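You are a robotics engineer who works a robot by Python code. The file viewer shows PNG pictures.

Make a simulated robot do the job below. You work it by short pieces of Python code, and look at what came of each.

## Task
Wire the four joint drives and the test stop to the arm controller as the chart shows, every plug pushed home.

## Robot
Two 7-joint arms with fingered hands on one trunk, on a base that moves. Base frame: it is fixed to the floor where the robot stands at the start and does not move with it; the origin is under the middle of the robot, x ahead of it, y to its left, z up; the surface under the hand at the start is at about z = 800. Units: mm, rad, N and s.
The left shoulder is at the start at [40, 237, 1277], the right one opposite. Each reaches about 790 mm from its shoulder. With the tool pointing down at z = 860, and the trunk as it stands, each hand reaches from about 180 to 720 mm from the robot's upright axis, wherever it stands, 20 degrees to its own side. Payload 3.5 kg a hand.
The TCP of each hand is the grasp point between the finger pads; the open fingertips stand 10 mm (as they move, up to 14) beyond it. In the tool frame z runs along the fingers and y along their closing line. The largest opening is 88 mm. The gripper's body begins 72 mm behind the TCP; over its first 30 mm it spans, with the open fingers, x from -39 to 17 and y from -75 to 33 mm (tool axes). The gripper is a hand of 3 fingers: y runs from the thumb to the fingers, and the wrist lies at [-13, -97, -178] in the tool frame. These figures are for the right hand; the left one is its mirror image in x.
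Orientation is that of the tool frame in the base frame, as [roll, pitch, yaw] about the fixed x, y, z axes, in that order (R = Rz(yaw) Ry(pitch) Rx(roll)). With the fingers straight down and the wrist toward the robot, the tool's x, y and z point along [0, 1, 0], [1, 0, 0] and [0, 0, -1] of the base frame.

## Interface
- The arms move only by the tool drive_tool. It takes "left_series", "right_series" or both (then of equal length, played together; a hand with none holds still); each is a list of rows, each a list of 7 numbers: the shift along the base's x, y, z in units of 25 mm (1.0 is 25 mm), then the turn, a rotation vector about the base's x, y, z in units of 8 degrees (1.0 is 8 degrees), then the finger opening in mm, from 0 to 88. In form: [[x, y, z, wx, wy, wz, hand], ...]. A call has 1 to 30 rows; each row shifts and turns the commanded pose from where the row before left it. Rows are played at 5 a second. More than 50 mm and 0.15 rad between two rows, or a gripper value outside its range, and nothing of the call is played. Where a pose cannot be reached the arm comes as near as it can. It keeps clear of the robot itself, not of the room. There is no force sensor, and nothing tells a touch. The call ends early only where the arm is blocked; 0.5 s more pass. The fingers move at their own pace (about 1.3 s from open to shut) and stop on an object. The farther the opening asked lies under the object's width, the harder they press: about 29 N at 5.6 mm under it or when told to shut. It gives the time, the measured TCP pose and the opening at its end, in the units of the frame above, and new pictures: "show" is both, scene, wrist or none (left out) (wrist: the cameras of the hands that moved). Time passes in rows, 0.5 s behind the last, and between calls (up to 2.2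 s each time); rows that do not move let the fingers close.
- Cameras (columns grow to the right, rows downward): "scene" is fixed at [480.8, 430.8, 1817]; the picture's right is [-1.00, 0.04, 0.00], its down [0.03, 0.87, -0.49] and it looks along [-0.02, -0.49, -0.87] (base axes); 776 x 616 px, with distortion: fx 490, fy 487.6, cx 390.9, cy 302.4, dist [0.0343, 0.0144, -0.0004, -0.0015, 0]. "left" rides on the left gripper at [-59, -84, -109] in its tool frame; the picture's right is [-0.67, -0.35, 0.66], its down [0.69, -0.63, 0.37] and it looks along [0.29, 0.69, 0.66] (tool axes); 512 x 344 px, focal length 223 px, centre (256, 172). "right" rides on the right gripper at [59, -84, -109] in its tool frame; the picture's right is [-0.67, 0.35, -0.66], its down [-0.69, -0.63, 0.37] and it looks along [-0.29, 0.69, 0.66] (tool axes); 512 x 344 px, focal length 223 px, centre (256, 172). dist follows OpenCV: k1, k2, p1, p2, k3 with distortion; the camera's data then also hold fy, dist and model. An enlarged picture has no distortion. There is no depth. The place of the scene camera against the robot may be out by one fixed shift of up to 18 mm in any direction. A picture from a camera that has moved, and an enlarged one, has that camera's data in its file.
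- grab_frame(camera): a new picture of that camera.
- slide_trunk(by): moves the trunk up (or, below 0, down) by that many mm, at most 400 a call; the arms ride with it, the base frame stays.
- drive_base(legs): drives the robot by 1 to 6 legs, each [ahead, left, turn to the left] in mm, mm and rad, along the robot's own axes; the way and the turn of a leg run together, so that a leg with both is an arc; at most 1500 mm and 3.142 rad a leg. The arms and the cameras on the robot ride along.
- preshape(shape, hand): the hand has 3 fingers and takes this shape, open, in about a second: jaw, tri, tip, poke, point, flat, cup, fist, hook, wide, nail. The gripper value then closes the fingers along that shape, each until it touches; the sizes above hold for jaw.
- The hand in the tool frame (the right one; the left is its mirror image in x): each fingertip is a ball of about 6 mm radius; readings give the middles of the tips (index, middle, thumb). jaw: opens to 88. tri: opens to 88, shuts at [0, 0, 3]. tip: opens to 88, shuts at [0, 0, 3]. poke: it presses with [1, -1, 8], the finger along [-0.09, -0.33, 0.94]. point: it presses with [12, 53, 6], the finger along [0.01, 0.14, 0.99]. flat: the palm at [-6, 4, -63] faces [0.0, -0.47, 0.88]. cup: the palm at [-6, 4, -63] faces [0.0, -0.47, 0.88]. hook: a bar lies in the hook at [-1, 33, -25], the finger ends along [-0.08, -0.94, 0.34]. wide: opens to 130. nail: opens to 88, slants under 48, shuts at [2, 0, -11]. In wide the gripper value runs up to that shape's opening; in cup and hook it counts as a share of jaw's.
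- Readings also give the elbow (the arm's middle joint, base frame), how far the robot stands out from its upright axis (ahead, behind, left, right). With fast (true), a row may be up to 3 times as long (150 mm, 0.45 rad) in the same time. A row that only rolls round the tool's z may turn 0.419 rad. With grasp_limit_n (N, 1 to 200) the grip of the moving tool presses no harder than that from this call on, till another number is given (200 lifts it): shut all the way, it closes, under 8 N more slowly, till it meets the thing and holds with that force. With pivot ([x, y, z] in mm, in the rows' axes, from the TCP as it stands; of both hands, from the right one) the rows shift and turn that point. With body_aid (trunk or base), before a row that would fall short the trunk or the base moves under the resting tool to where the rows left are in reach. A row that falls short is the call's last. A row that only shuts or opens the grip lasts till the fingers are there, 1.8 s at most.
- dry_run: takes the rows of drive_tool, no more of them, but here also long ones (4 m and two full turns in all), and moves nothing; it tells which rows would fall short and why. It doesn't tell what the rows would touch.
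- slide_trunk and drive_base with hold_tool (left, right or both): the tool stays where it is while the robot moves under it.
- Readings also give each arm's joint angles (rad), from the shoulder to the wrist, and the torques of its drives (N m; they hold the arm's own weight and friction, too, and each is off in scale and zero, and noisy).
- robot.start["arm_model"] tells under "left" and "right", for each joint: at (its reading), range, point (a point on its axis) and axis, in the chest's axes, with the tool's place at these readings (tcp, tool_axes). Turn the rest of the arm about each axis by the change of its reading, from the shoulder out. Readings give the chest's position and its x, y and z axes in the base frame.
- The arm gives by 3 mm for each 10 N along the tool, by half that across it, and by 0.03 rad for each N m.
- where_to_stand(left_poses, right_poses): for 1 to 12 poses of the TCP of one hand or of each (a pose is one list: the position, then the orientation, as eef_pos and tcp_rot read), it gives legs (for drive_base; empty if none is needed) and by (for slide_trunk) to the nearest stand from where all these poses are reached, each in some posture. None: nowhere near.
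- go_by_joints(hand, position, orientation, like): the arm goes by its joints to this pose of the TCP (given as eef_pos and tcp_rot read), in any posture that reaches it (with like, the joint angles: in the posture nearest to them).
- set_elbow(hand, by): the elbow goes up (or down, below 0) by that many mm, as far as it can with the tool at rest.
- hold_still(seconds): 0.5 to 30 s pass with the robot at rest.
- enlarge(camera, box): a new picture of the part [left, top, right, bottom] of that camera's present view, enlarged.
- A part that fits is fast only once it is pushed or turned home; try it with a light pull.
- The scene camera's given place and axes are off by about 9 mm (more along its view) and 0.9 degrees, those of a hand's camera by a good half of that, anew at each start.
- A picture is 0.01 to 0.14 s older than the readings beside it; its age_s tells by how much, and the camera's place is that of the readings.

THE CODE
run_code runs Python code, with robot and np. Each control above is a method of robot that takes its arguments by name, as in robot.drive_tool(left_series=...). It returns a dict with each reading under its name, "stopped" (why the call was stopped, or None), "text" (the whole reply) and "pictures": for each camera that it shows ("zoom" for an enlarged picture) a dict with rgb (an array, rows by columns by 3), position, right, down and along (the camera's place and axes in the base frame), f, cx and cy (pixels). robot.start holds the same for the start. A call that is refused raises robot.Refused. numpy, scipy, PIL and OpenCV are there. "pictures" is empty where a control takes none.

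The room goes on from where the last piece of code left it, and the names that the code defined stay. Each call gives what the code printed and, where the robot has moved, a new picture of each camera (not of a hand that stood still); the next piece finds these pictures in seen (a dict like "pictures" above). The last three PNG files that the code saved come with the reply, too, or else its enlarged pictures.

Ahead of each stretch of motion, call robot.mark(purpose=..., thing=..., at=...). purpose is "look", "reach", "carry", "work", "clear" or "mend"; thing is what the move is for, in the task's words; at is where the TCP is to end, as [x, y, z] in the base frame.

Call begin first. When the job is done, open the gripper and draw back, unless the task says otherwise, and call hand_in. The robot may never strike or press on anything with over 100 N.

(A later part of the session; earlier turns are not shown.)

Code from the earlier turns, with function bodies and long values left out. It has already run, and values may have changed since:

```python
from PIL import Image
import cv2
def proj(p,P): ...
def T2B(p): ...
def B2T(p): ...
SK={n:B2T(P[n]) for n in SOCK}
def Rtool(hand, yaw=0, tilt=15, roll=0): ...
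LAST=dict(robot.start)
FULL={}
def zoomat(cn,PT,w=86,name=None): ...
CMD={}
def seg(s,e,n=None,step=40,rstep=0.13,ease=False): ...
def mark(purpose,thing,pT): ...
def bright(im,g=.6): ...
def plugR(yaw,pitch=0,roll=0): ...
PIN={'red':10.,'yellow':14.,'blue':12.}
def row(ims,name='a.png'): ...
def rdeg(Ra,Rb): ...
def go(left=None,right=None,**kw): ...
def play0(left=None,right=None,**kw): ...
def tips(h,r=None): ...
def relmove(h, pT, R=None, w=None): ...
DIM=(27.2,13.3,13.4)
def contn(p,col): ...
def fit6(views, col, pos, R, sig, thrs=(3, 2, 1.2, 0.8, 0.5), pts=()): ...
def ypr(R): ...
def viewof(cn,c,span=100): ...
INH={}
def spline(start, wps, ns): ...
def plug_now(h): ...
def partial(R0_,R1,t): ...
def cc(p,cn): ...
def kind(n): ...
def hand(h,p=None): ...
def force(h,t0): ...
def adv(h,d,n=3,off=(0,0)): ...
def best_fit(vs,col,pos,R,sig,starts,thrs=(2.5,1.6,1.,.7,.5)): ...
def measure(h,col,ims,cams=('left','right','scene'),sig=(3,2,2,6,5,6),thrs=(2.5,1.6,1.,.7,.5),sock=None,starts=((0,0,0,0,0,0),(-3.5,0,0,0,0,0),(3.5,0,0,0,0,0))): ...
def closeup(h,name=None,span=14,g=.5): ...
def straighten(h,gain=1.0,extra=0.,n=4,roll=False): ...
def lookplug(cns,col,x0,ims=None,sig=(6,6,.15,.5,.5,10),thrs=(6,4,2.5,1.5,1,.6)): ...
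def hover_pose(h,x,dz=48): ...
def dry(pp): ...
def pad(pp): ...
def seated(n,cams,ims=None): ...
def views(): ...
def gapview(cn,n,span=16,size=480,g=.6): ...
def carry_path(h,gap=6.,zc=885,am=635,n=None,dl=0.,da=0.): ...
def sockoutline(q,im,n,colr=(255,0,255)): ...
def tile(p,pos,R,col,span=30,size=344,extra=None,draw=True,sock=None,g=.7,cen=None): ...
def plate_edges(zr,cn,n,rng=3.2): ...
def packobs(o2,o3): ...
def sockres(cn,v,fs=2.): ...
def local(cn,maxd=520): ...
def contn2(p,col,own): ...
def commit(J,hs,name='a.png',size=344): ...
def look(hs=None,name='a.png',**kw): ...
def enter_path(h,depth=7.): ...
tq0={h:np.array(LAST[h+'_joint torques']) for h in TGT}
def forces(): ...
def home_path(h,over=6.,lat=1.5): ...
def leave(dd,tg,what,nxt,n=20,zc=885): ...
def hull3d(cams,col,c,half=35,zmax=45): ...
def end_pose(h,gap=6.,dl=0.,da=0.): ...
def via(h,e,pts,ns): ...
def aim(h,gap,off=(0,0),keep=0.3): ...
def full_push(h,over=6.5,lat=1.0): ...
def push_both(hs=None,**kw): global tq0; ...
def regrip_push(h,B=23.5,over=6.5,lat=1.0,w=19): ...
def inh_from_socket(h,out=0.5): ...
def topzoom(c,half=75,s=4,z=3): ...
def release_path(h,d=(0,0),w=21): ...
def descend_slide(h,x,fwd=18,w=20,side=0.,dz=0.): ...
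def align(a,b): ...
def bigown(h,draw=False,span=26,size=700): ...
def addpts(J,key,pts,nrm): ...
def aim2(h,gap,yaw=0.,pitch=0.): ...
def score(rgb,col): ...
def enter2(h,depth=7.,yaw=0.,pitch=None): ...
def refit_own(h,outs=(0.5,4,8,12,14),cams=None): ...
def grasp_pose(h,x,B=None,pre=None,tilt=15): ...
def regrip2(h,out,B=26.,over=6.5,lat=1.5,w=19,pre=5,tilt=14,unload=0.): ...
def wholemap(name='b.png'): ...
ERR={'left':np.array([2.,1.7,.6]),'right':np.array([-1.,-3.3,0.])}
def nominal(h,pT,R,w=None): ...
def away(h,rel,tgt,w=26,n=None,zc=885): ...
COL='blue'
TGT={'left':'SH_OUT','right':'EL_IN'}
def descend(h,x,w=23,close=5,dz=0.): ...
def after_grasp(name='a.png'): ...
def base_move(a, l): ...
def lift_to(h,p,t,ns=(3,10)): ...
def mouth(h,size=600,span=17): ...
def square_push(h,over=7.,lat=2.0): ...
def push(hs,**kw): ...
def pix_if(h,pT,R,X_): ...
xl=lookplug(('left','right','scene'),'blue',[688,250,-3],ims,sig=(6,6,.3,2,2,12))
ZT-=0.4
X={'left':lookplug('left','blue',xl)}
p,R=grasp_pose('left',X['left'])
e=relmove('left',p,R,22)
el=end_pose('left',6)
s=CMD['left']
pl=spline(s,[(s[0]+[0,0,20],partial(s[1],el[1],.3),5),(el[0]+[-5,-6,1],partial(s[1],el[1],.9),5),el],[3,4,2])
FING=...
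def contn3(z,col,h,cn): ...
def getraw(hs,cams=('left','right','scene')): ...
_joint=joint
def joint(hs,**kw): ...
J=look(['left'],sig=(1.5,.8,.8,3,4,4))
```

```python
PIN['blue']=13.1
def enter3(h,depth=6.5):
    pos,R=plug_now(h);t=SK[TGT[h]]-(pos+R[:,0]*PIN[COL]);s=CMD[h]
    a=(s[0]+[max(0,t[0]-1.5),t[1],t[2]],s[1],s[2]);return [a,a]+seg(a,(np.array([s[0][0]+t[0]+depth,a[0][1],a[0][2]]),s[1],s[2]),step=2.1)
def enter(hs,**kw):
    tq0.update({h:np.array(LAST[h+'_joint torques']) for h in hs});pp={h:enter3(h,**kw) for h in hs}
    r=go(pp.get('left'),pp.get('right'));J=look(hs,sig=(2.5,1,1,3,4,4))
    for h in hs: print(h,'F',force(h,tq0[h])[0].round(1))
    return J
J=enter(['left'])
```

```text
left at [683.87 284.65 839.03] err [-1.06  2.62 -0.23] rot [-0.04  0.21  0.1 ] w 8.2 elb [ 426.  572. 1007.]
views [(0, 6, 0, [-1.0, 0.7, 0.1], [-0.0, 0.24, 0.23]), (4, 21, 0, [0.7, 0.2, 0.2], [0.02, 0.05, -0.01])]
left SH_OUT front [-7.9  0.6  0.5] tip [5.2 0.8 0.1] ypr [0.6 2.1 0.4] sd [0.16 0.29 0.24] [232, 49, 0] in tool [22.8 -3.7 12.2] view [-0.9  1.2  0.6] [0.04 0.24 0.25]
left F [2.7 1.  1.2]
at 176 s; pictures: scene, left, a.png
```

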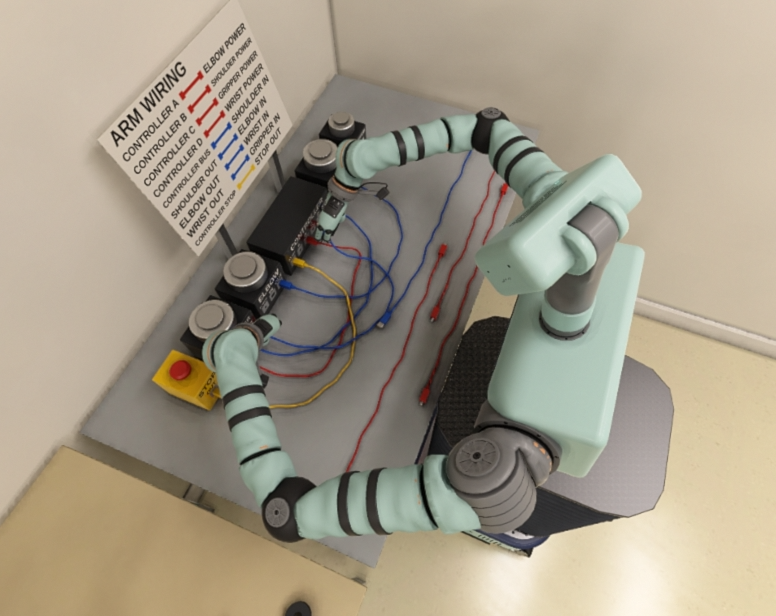

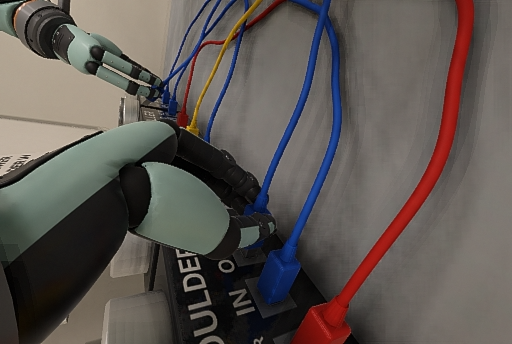

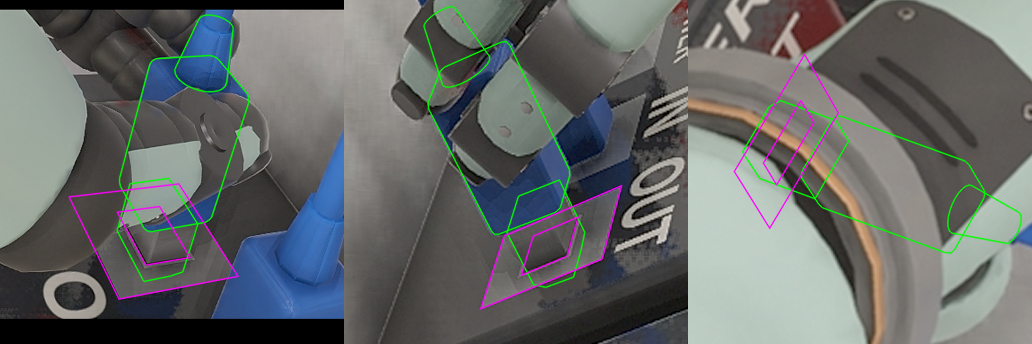

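```python
def home(hs,**kw):
    pp={h:home_path(h,**kw) for h in hs};r=go(pp.get('left'),pp.get('right'));views()
    for h in hs: refit_own(h,(0.5,3.5,7))
    J=joint(hs,sig=(2,1.2,1.2,3,3,4));commit(J,hs)
    for h in hs: print(h,'F',force(h,tq0[h])[0].round(1),LAST[h+'_fingertips'])
    return J
J=home(['left'],over=6,lat=1.2)
```

```text
left at [693.55 285.44 839.36] err [-5.24  2.21  0.1 ] rot [ 0.13  0.04 -0.02] w 7.0 elb [ 431.  561. 1007.]
views [(1, 5, 0, [-0.6, 0.1, 1.0], [-0.1, 0.12, 0.04]), (4, 17, 1, [0.8, 0.5, 1.5], [-0.1, 0.05, 0.01])]
left [-0.88  1.05  1.06] [0.07 1.41 0.07] [197]
left SH_OUT front [-0.   0.4  0.3] tip [13.   0.6  0. ] ypr [ 0.6  1.1 -0. ] sd [0.17 0.28 0.24] [234, 47, 2] in tool [21.3 -3.1 11.6] view [-0.4  0.5  1.6] [-0.03  0.06  0.05]
left F [12.4  2.3  3. ] [[-5.5, 10.5, 4.0], [9.0, 11.4, 3.7], [-1.5, -7.2, 2.2]]
at 178 s; pictures: scene, left, a.png
```

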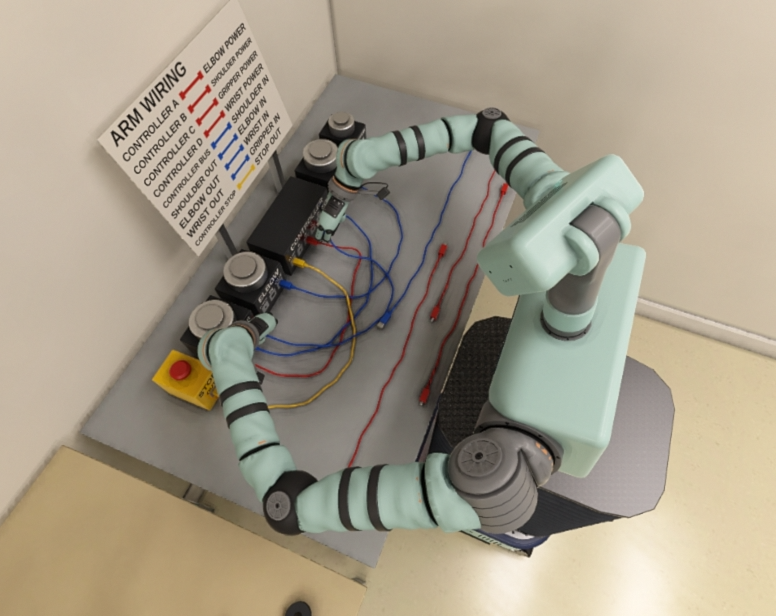

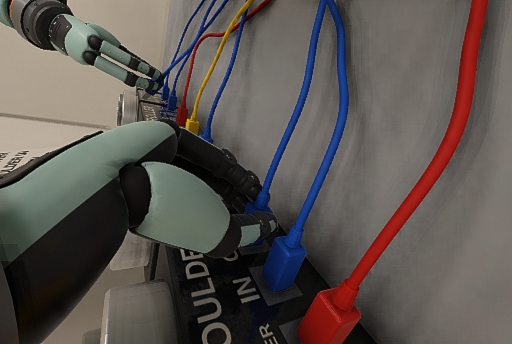

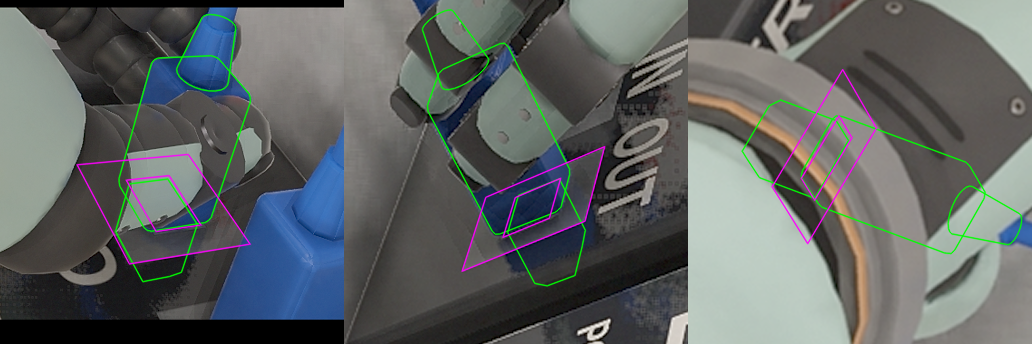

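```python
def own_inh(h,sig=(2,1,1,4,6,6)):
    pos,R=plug_now(h);v=viewof(h,pos-R[:,0]*9,85);pos,R,sd,n=best_fit([v],COL,pos,R,sig,((0,0,0,0,0,0),(3,0,0,0,0,0)),(3.5,2.5,1.5,.8,.5));p,Rh=hand(h);old=INH[h];INH[h]=(Rh.T@(pos-p),Rh.T@R)
    print(h,'in tool',INH[h][0].round(1),'turned',rdeg(R,Rh@old[1]).round(1),n);return tile(v,pos,R,COL)
row([own_inh('right')],'b.png')
rel=release_path('left',(-5.5,-.5),w=19);s=rel[-1]
Rw=Rtool('left',12);wl=nominal('left',[650,410,885],Rw,26)
pl=rel+spline(s,[(s[0]+[-14,4,22],s[1],19),wl],[2,6])
er=end_pose('right',6.5);sr=CMD['right']
pr_=[sr]*7+spline(sr,[(np.array([650,150,878.]),partial(sr[1],er[1],.85),5),(er[0]+[-12,0,14],er[1],5),er],[6,3,3])
pp=pad({'left':pl,'right':pr_})
if dry(pp):
    mark('clear','blue plug in SHOULDER OUT',rel[-1][0]);r=play0(pp['left'][:6],None)
    mark('carry','blue plug to ELBOW IN',er[0]);r=go(pp['left'][6:],pp['right'][6:]);J=look(['right'],sig=(1.5,1,1,3,4,4))
```

```text
right in tool [-25.   -3.3   8.4] turned [-2.8 -8.4  8.3] [161]
{'left': [32.2, 0.124, 19.0], 'right': [26.0, 0.055, 19.0]} ['every row is in reach']
left at [647.86 410.06 882.48] err [-0.14  1.76 -1.92] rot [-0.04  0.08  0.29] w 25.9 elb [ 362.  673. 1052.]
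right at [673.41 187.9  839.45] err [-0.62 -3.94 -0.23] rot [ 0.06  0.   -0.05] w 6.3 elb [ 456.  -98. 1033.]
views [(2, 10, 0, [-0.3, 0.3, 0.3], [-0.08, 0.03, 0.07]), (0, 8, 1, [1.8, 0.9, -0.4], [-0.08, -0.03, -0.2])]
right EL_IN front [-17.5  -3.1   3. ] tip [-5.4 -6.3  6.9] ypr [-15.1 -17.3  -0.2] sd [0.32 0.32 0.45] [200, 67, 15] in tool [-25.   -6.8   3.7] view [1.8 1.1 0.1] [-0.11 -0.02 -0.2 ]
at 184 s; pictures: scene, right, left, b.png, a.png
```

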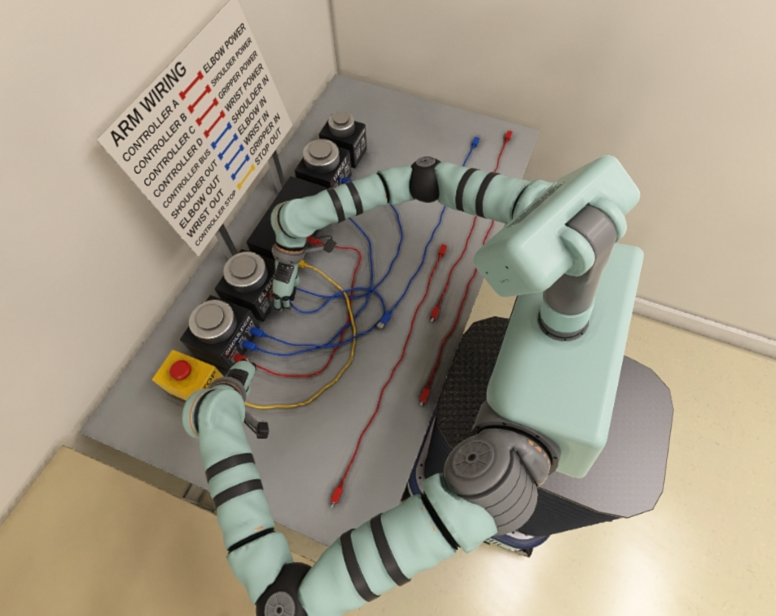

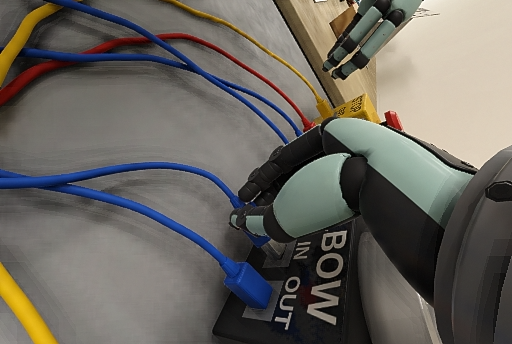

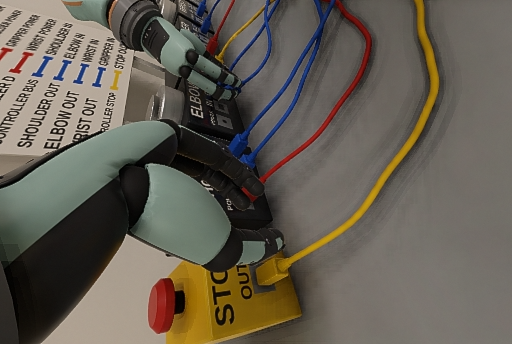

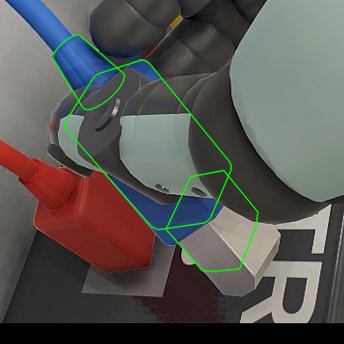

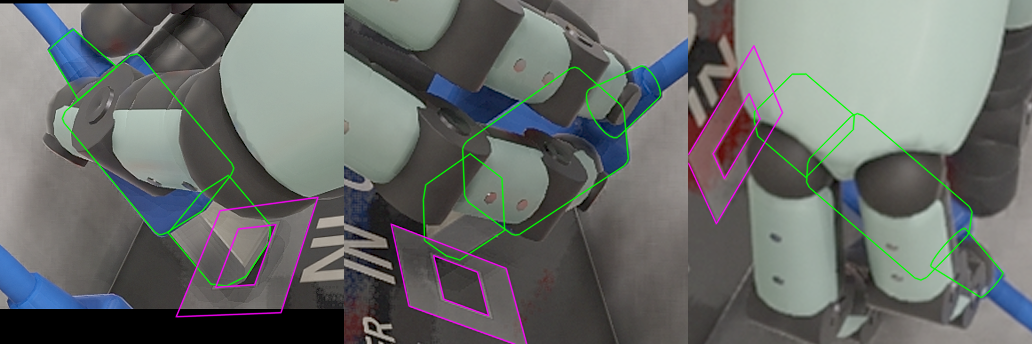

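```python
views()
pos,R=plug_now('right')
print(pos-SK['EL_IN'],ypr(R), hand('right')[0], LAST['right_fingertips'])
ims=[];ims2=[]
for cn in ('right','left','scene'):
    v=viewof(cn,pos-R[:,0]*8,100)
    ims.append(tile(v,pos,R,COL,span=38,size=500,draw=False,g=.55))
    ims2.append(tile(v,pos,R,COL,span=38,size=500,draw=True,sock='EL_IN',g=.55))
Image.fromarray(np.vstack([np.hstack(ims),np.hstack(ims2)])).save('a.png')
```

```text
views [(2, 10, 0, [-0.3, 0.3, 0.3], [-0.08, 0.03, 0.07]), (0, 8, 1, [1.8, 0.9, -0.4], [-0.08, -0.02, -0.2])]
[-17.85  -3.29   3.31] [-15.06 -17.3   -0.19] [675.21 187.66 840.69] [[5.1, 8.3, 2.2], [-8.4, 11.4, 5.4], [1.2, -10.3, 2.6]]
at 184 s; pictures: a.png
```

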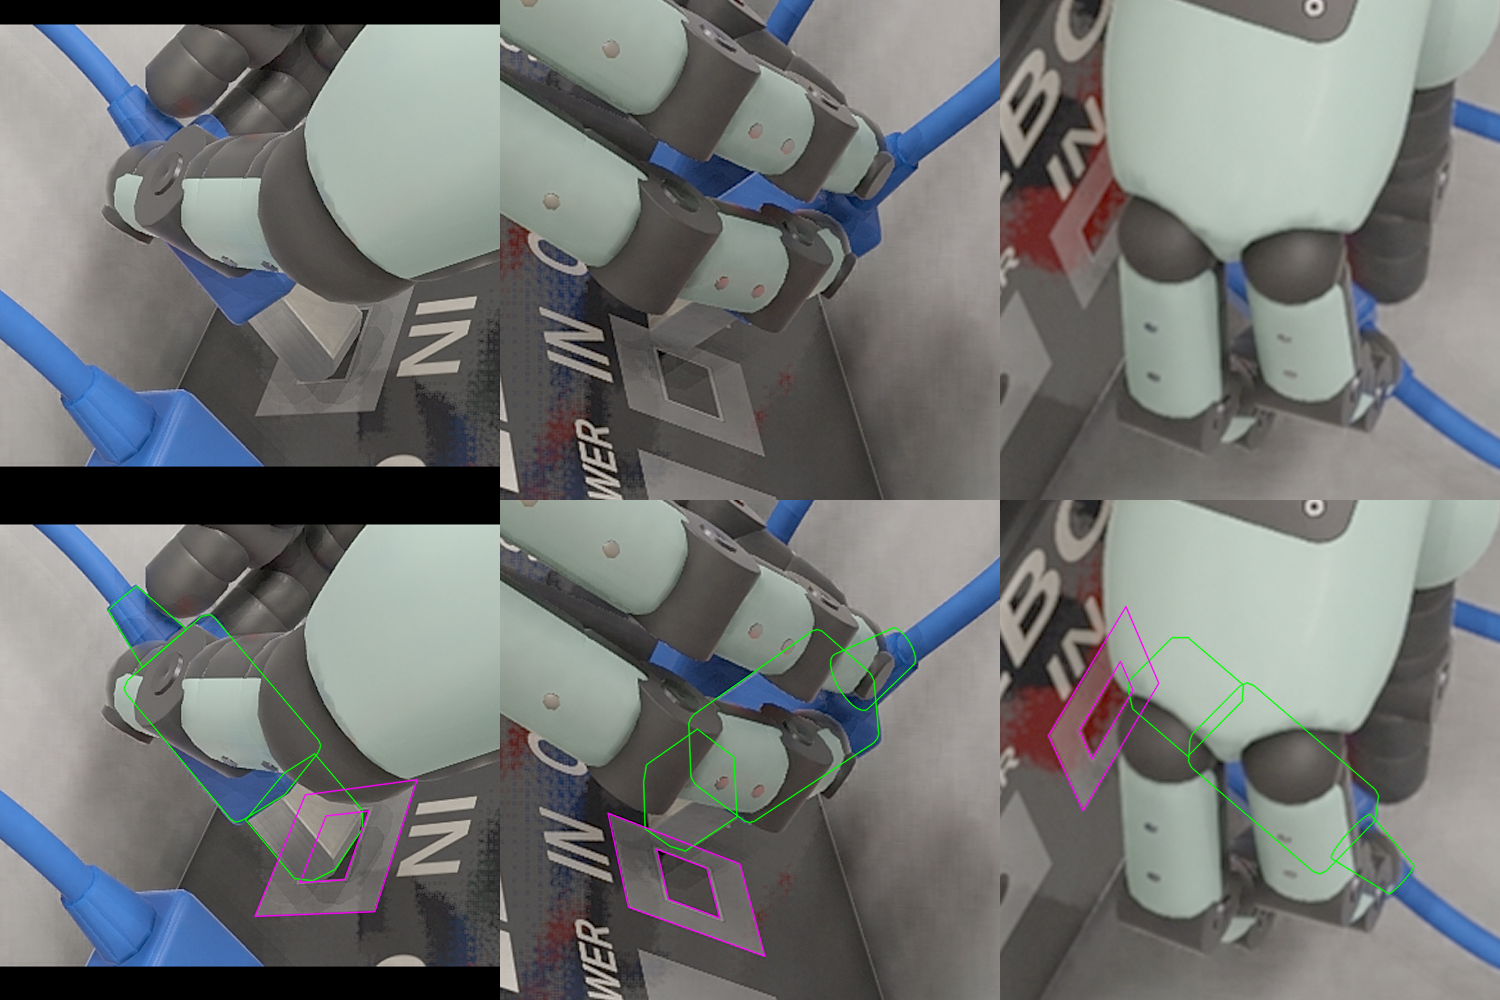

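```python
wholemap('b.png')
Image.fromarray(np.hstack([cv2.resize(bright(FULL[c]['rgb'],.7),None,fx=1.5,fy=1.5,interpolation=cv2.INTER_CUBIC) for c in('left','right')])).save('c.png')
Image.fromarray(topzoom((620,230),half=130,s=4)).save('a.png')
print(CMD['right'][0],hand('right')[0],tips('right'),ERR)
```

```text
[674.03 191.84 839.68] [675.21 187.66 840.69] [[669.75 195.59 838.02]
 [683.24 199.67 836.11]
 [675.   177.32 837.99]] {'left': array([2. , 1.7, 0.6]), 'right': array([-1. , -3.3,  0. ])}
at 184 s; pictures: b.png, c.png, a.png
```

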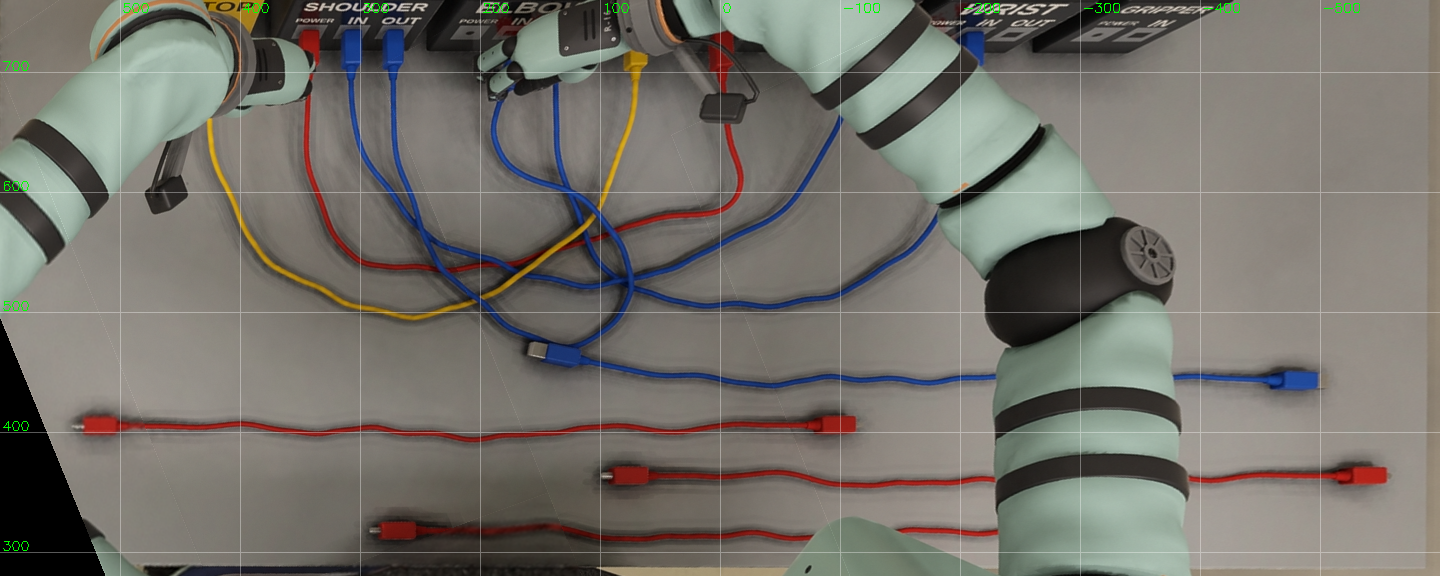

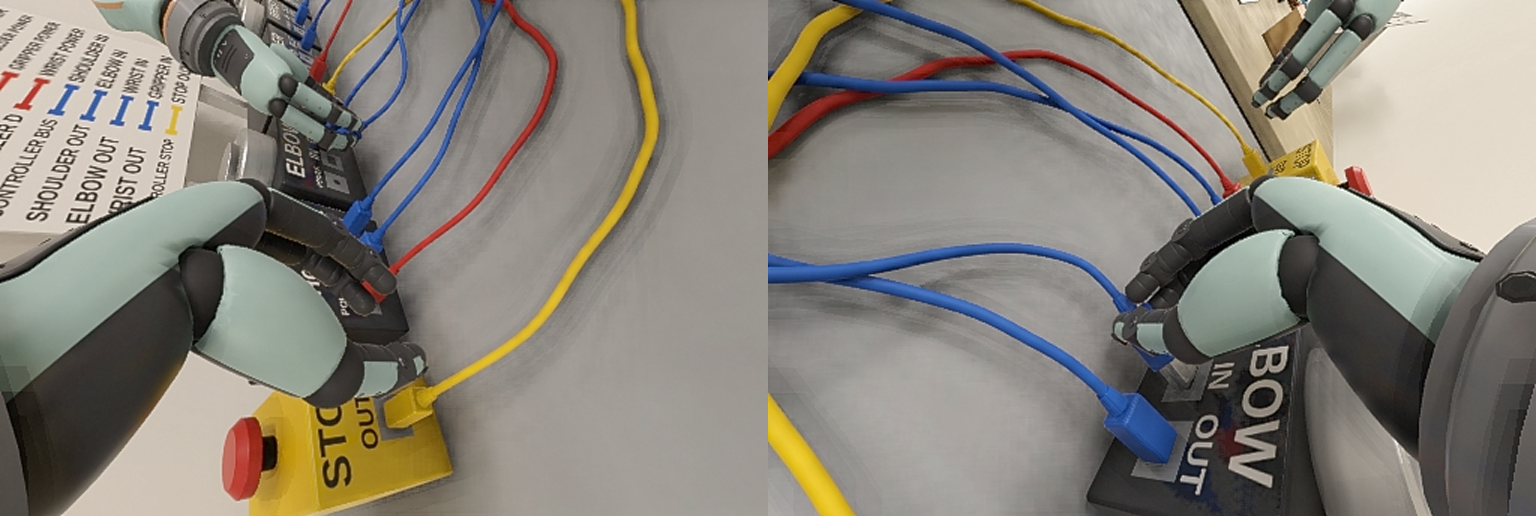

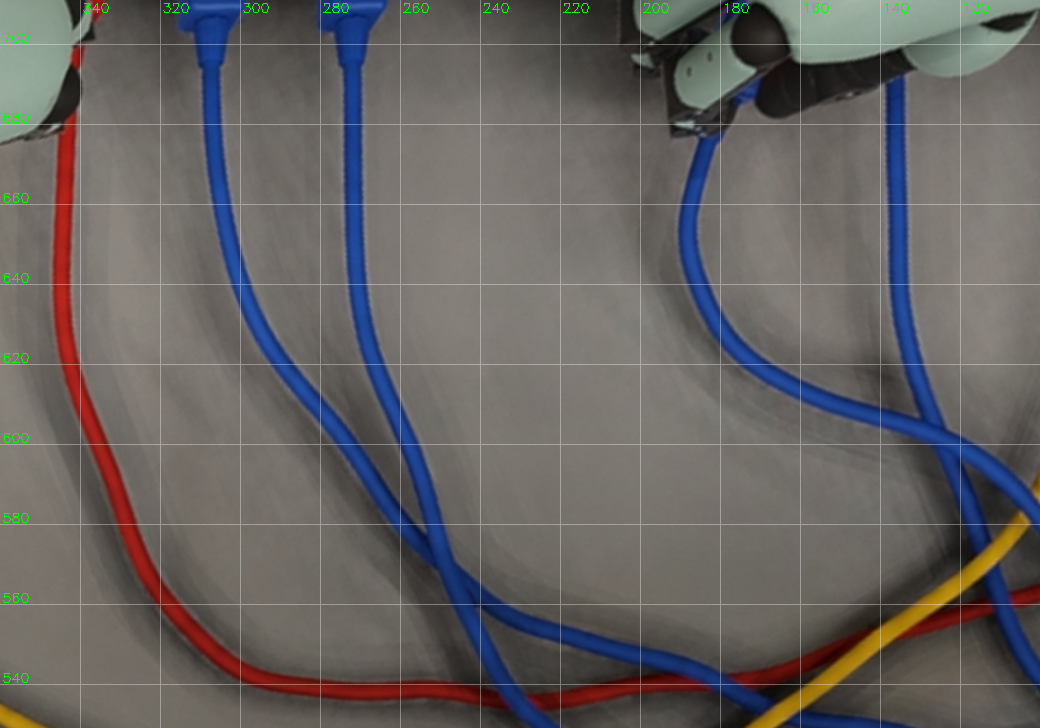

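```python
h='right';s=CMD[h]
e=relmove(h,[664,218,ZT+12.5],Rtool(h,9,9),5)
pp={h:spline(s,[(s[0]+[-9,12,-5],partial(s[1],e[1],.3),5),e],[3,5])+[e,(e[0],e[1],24),(e[0],e[1],24)]}
if dry(pp):
    mark('mend','blue plug for ELBOW IN, laid down to grip it anew',e[0]);r=go(None,pp[h]);views();ims=[]
    x=lookplug(['right','left','scene'],'blue',[688,214,-8],ims);row(ims);print(tips(h))
```

```text
{'right': [6.8, 0.017, 11.0]} ['every row is in reach']
right at [661.39 218.12 813.65] err [-1.44 -4.06  0.83] rot [-0.08  0.2  -0.16] w 21.5 elb [ 455.  -82. 1017.]
views [(2, 13, 0, [-0.4, 0.4, 0.3], [-0.07, 0.02, 0.07]), (2, 8, 0, [1.9, 1.2, -0.4], [-0.13, 0.1, -0.05])]
['right', 'left', 'scene'] blue [690.1  215.06  -7.9 ] z 6.7 n [10, 15, 0]
[[656.77 233.52 811.16]
 [670.96 236.91 812.7 ]
 [666.8  200.05 812.  ]]
at 188 s; pictures: scene, right, a.png
```

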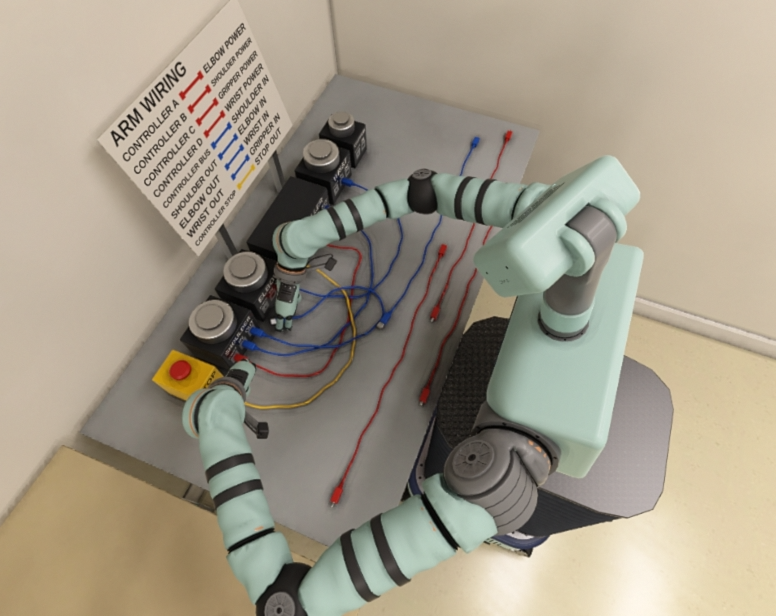

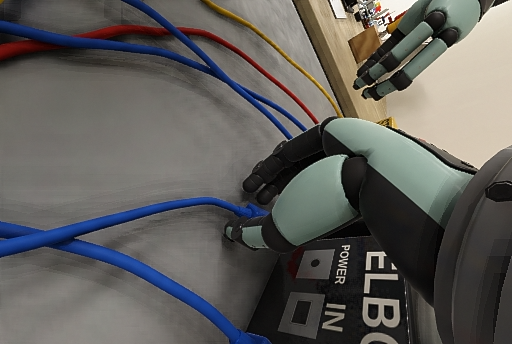

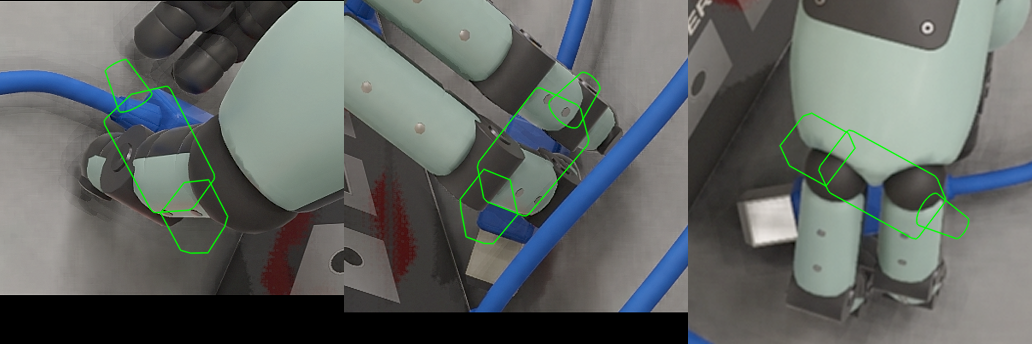

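```python
vs=[viewof(cn,np.array([677,222,ZT+7]),110) for cn in('right','left','scene')]
best=None
for x0 in ([688,232,35],[684,228,30],[690,226,25],[686,236,42]):
    pos=np.array([x0[0],x0[1],ZT+DIM[2]/2]);f=fit6(vs,'blue',pos,plugR(x0[2]),(6,6,.15,.5,.5,10),(6,4,2.5,1.5,1,.6))
    print(f[0].round(1),ypr(f[1]).round(1),f[3])
    if best is None or sum(f[3])>sum(best[3]): best=f
row([tile(v,best[0],best[1],'blue',span=36,size=500) for v in vs])
```

```text
[692.  231.7 808.2] [30.8  0.6 -0.2] [85, 51, 8]
[692.  231.7 808.2] [30.7  0.6 -0.2] [85, 51, 9]
[692.  231.7 808.2] [30.7  0.6 -0.2] [85, 50, 8]
[692.  231.8 808.2] [30.8  0.6 -0.2] [85, 51, 8]
at 188 s; pictures: a.png
```

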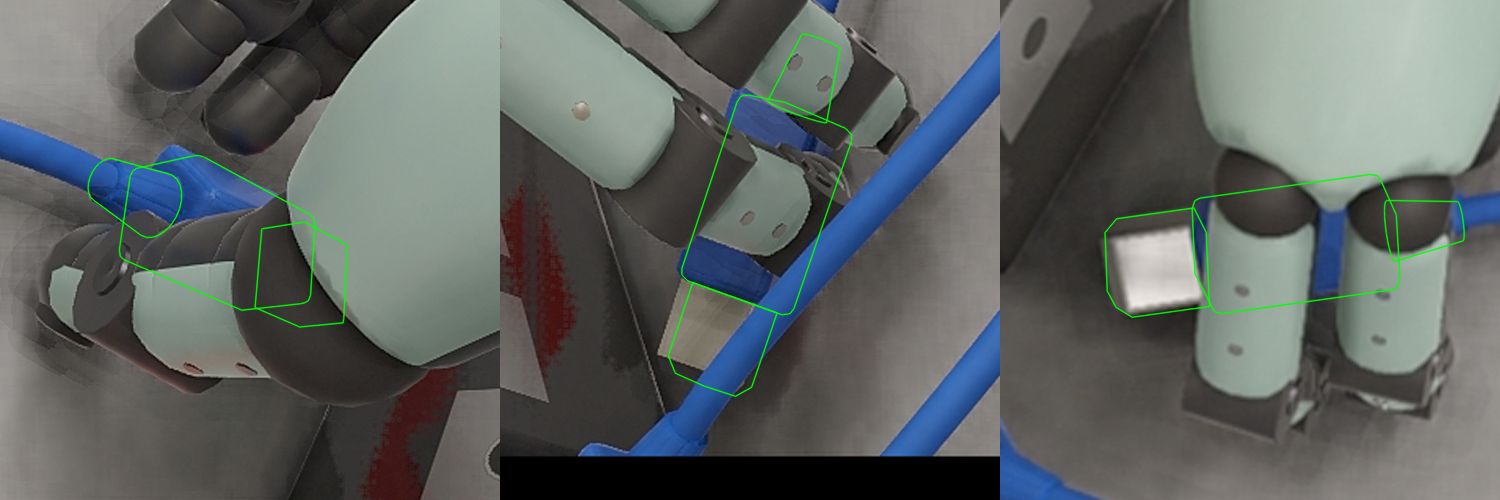

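```python
best=None
for ro in (0,-15,-30,15,30):
  for pi in (0,-10):
    pos=np.array([692,232,ZT+DIM[2]/2+abs(ro)*.07-pi*.45]);f=fit6(vs,'blue',pos,plugR(31,pi,ro),(4,4,4,15,10,10),(4,2.5,1.5,1,.6))
    print(ro,pi,f[0].round(1),ypr(f[1]).round(1),f[3])
    if best is None or sum(np.sqrt(f[3]))>sum(np.sqrt(best[3])): best=f
Image.fromarray(np.vstack([np.hstack([tile(v,best[0],best[1],'blue',span=30,size=500,draw=d,g=.55) for v in vs]) for d in (False,True)])).save('a.png')
```

```text
0 0 [691.8 231.1 808.8] [30.8  1.2 -1.1] [92, 48, 9]
0 -10 [691.7 231.6 809.3] [ 31.6   0.6 -37. ] [116, 42, 10]
-15 0 [691.8 231.1 808.7] [30.6  1.3 -3.3] [92, 48, 9]
-15 -10 [691.2 231.5 809.6] [ 31.9   0.3 -40.7] [117, 42, 9]
-30 0 [691.9 231.  808.6] [30.5  1.4 -5.7] [93, 48, 9]
-30 -10 [691.2 231.5 809.7] [ 32.    0.2 -41.8] [116, 41, 11]
15 0 [691.7 231.2 808.9] [31.   1.1  0.6] [87, 48, 9]
15 -10 [691.3 231.7 809.8] [32.3  0.1 46.7] [116, 46, 15]
30 0 [691.3 231.7 809.7] [32.2  0.2 47.6] [117, 47, 15]
30 -10 [691.3 231.7 809.8] [32.2  0.1 47.2] [117, 47, 15]
at 188 s; pictures: a.png
```

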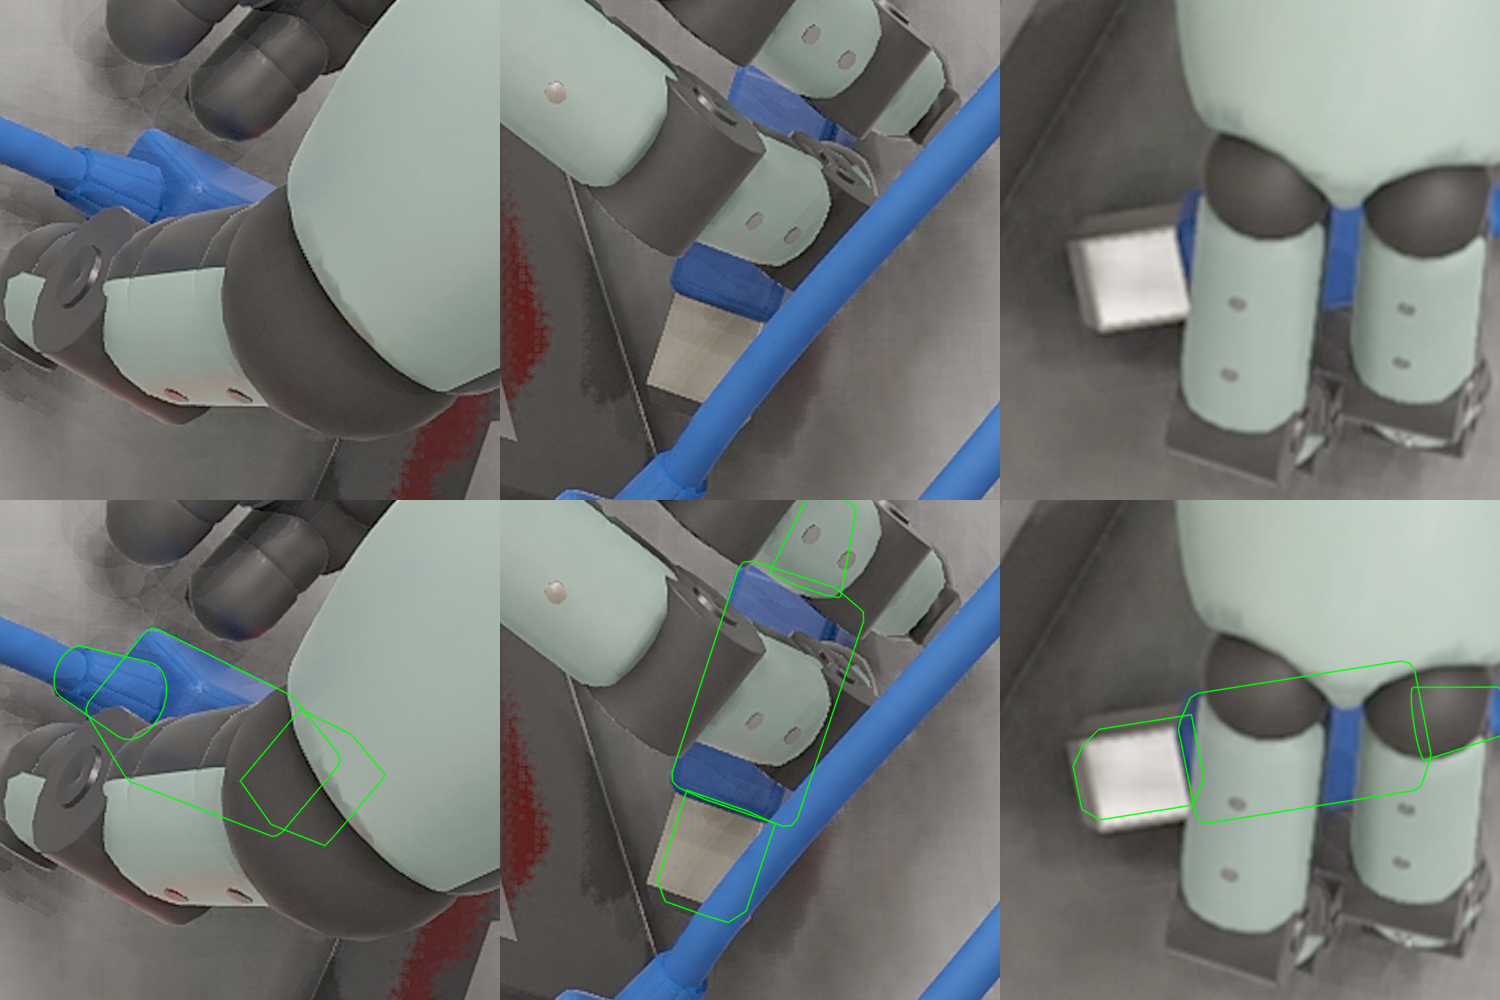

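```python
f=fit6(vs,'blue',np.array([691.2,231.5,809.7]),plugR(32,0,-42),(3,3,2,10,5,5),(2.5,1.5,1,.6));print(f[0],ypr(f[1]),f[3]);PL=f
ims=[tile(v,f[0],f[1],'blue',span=30,size=400,g=.55) for v in vs];row(ims,'b.png')
p,Rh=hand('right')
out=[]
for cn in('left','scene'):
    v=viewof(cn,p+Rh@[-10,-30,-70],260);im=np.ascontiguousarray(bright(v['rgb'],.7))
    for z in(-72,-102):
        Q=np.array([[-39,-75,z],[17,-75,z],[17,33,z],[-39,33,z]],float)@Rh.T+p
        uv=proj(v,T2B(Q));cv2.polylines(im,[uv.round().astype(np.int32)],True,(255,0,255) if z==-72 else (0,160,255),1);cv2.circle(im,tuple(uv[0].round().astype(int).tolist()),4,(255,0,0),-1)
    Q=np.array([[718,120,888],[718,255,888]],float);uv=proj(v,T2B(Q));cv2.polylines(im,[uv.round().astype(np.int32)],False,(0,255,0),1)
    out.append(cv2.resize(im,None,fx=600/im.shape[0],fy=600/im.shape[0]))
row(out)
```

```text
[691.17 231.47 809.7 ] [ 32.04   0.3  -41.81] [117, 37, 10]
at 188 s; pictures: b.png, a.png
```

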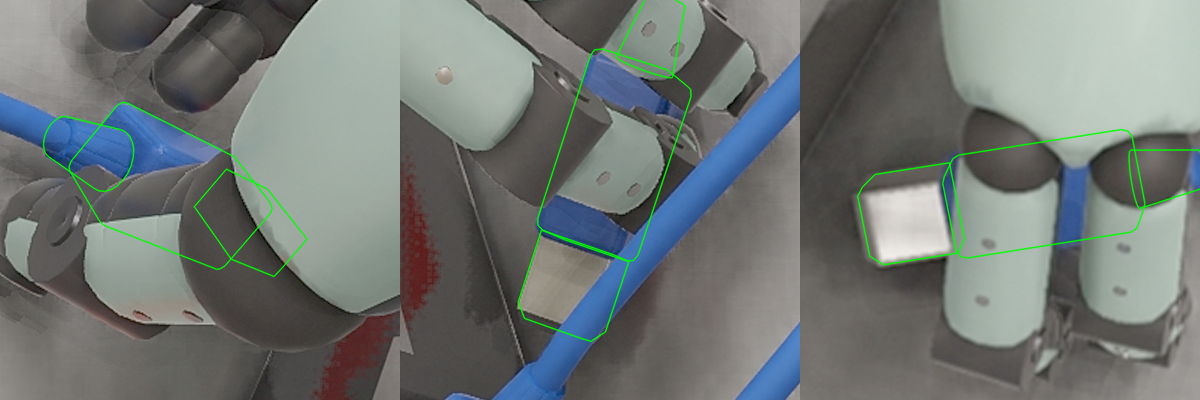

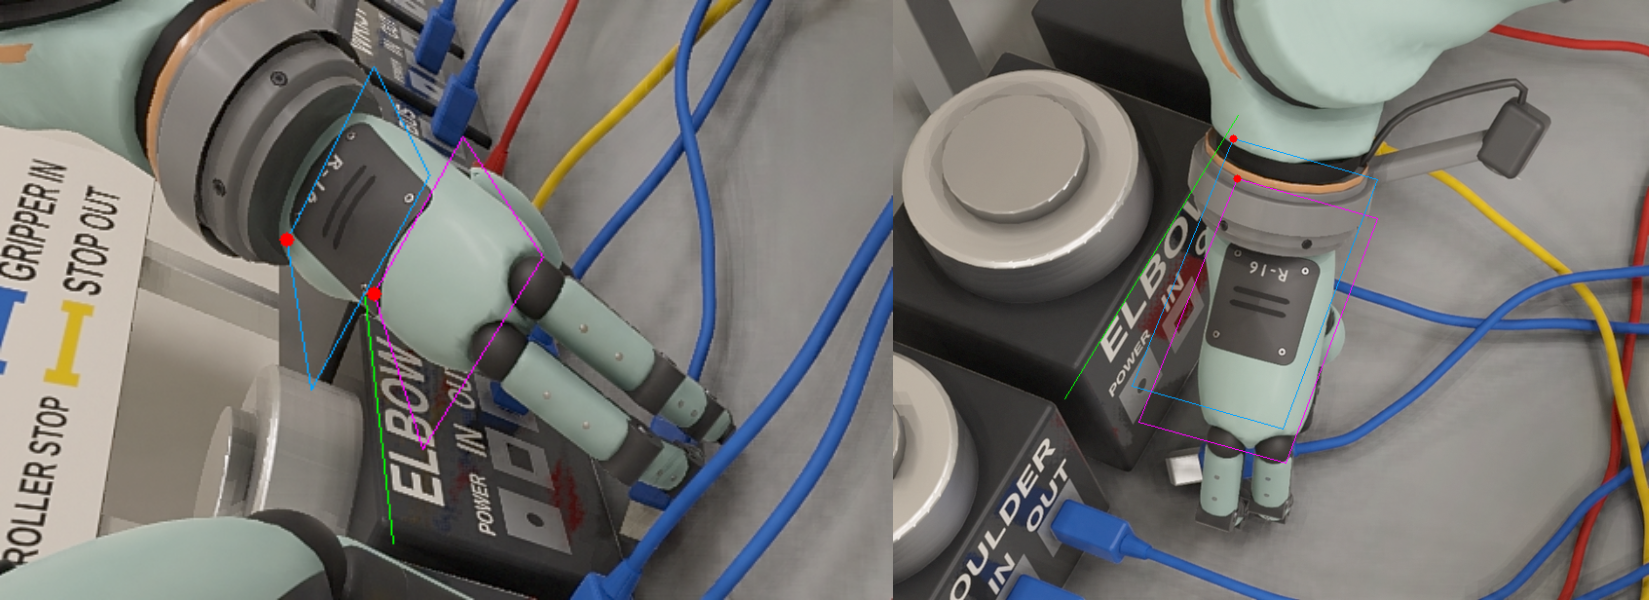

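```python
h='right';s=CMD[h];P=np.array([675.1,221.4,0]);n_=plugR(30)[:,1]
e1=relmove(h,P+[0,0,ZT+13.2],Rtool(h,24,10,-12),24)
e2=relmove(h,P+n_*1+[0,0,ZT+11.8],Rtool(h,24,10,-12),16)
e3=relmove(h,P-n_*2.5+[0,0,ZT+9.6],Rtool(h,21,10,1),12)
e3a=(e2[0],e2[1],12)
pp={h:seg(s,e1,n=4)+[(e1[0]*.5+e2[0]*.5,e1[1],16),e2,e2]+[(q[0],q[1],12) for q in seg(e2,e3,n=4)]+[e3,(e3[0],e3[1],5),(e3[0],e3[1],5)]}
if dry(pp):
    mark('mend','blue plug for ELBOW IN, gripped anew',e3[0]);r=go(None,pp[h]);views();print(LAST['right_fingertips'],tips(h)-[0,0,ZT])
    p,Rh=hand(h);vs=[viewof(cn,p,110) for cn in('right','left','scene')];best=None
    for ya in(15,25):
      for ro in(0,-20,-40):
        f=fit6(vs,'blue',np.array([p[0],p[1],ZT+7.2])+plugR(ya)[:,0]*19,plugR(ya,0,ro),(4,2,2,12,6,8),(4,2.5,1.5,1,.6));print(f[0].round(1),ypr(f[1]).round(1),f[3])
        if best is None or sum(np.sqrt(f[3]))>sum(np.sqrt(best[3])): best=f
    Image.fromarray(np.vstack([np.hstack([tile(v,best[0],best[1],'blue',span=30,size=450,draw=d,g=.55) for v in vs]) for d in (False,True)])).save('a.png')
```

```text
{'right': [3.0, 0.085, 14.0]} ['every row is in reach']
right at [674.54 219.35 811.35] err [-0.99 -4.08  2.79] rot [ 0.05  0.15 -0.01] w 10.5 elb [ 461.  -50. 1010.]
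Traceback (most recent call last):
  File "code105", line 8, in <module>
    mark('mend','blue plug for ELBOW IN, gripped anew',e3[0]);r=go(None,pp[h]);views();print(LAST['right_fingertips'],tips(h)-[0,0,ZT])
                                                                               ~~~~~^^
  File "code48", line 7, in views
    frames(('left','right','scene'));print('views',[local(c) for c in('left','right')])
                                                    ~~~~~^^^
  File "code53", line 49, in local
    o3+=[(cn,v,cam(z),n,uv[0],uv[1],e,t,nn,k) for _,e,t,uv,nn,k,d in plate_edges(z,cn,n)]
                                                                     ~~~~~~~~~~~^^^^^^^^
  File "code53", line 9, in plate_edges
    PT=c+[PLA,0,0]+ts[:,None,None]*tv+(PL[e]+ds)[None,:,None]*nv
                                       ~~~~~^~~
ValueError: operands could not be broadcast together with shapes (3,) (80,)
at 192 s; pictures: scene, right, 1924_zoom.png, 1925_zoom.png, 1926_zoom.png
```

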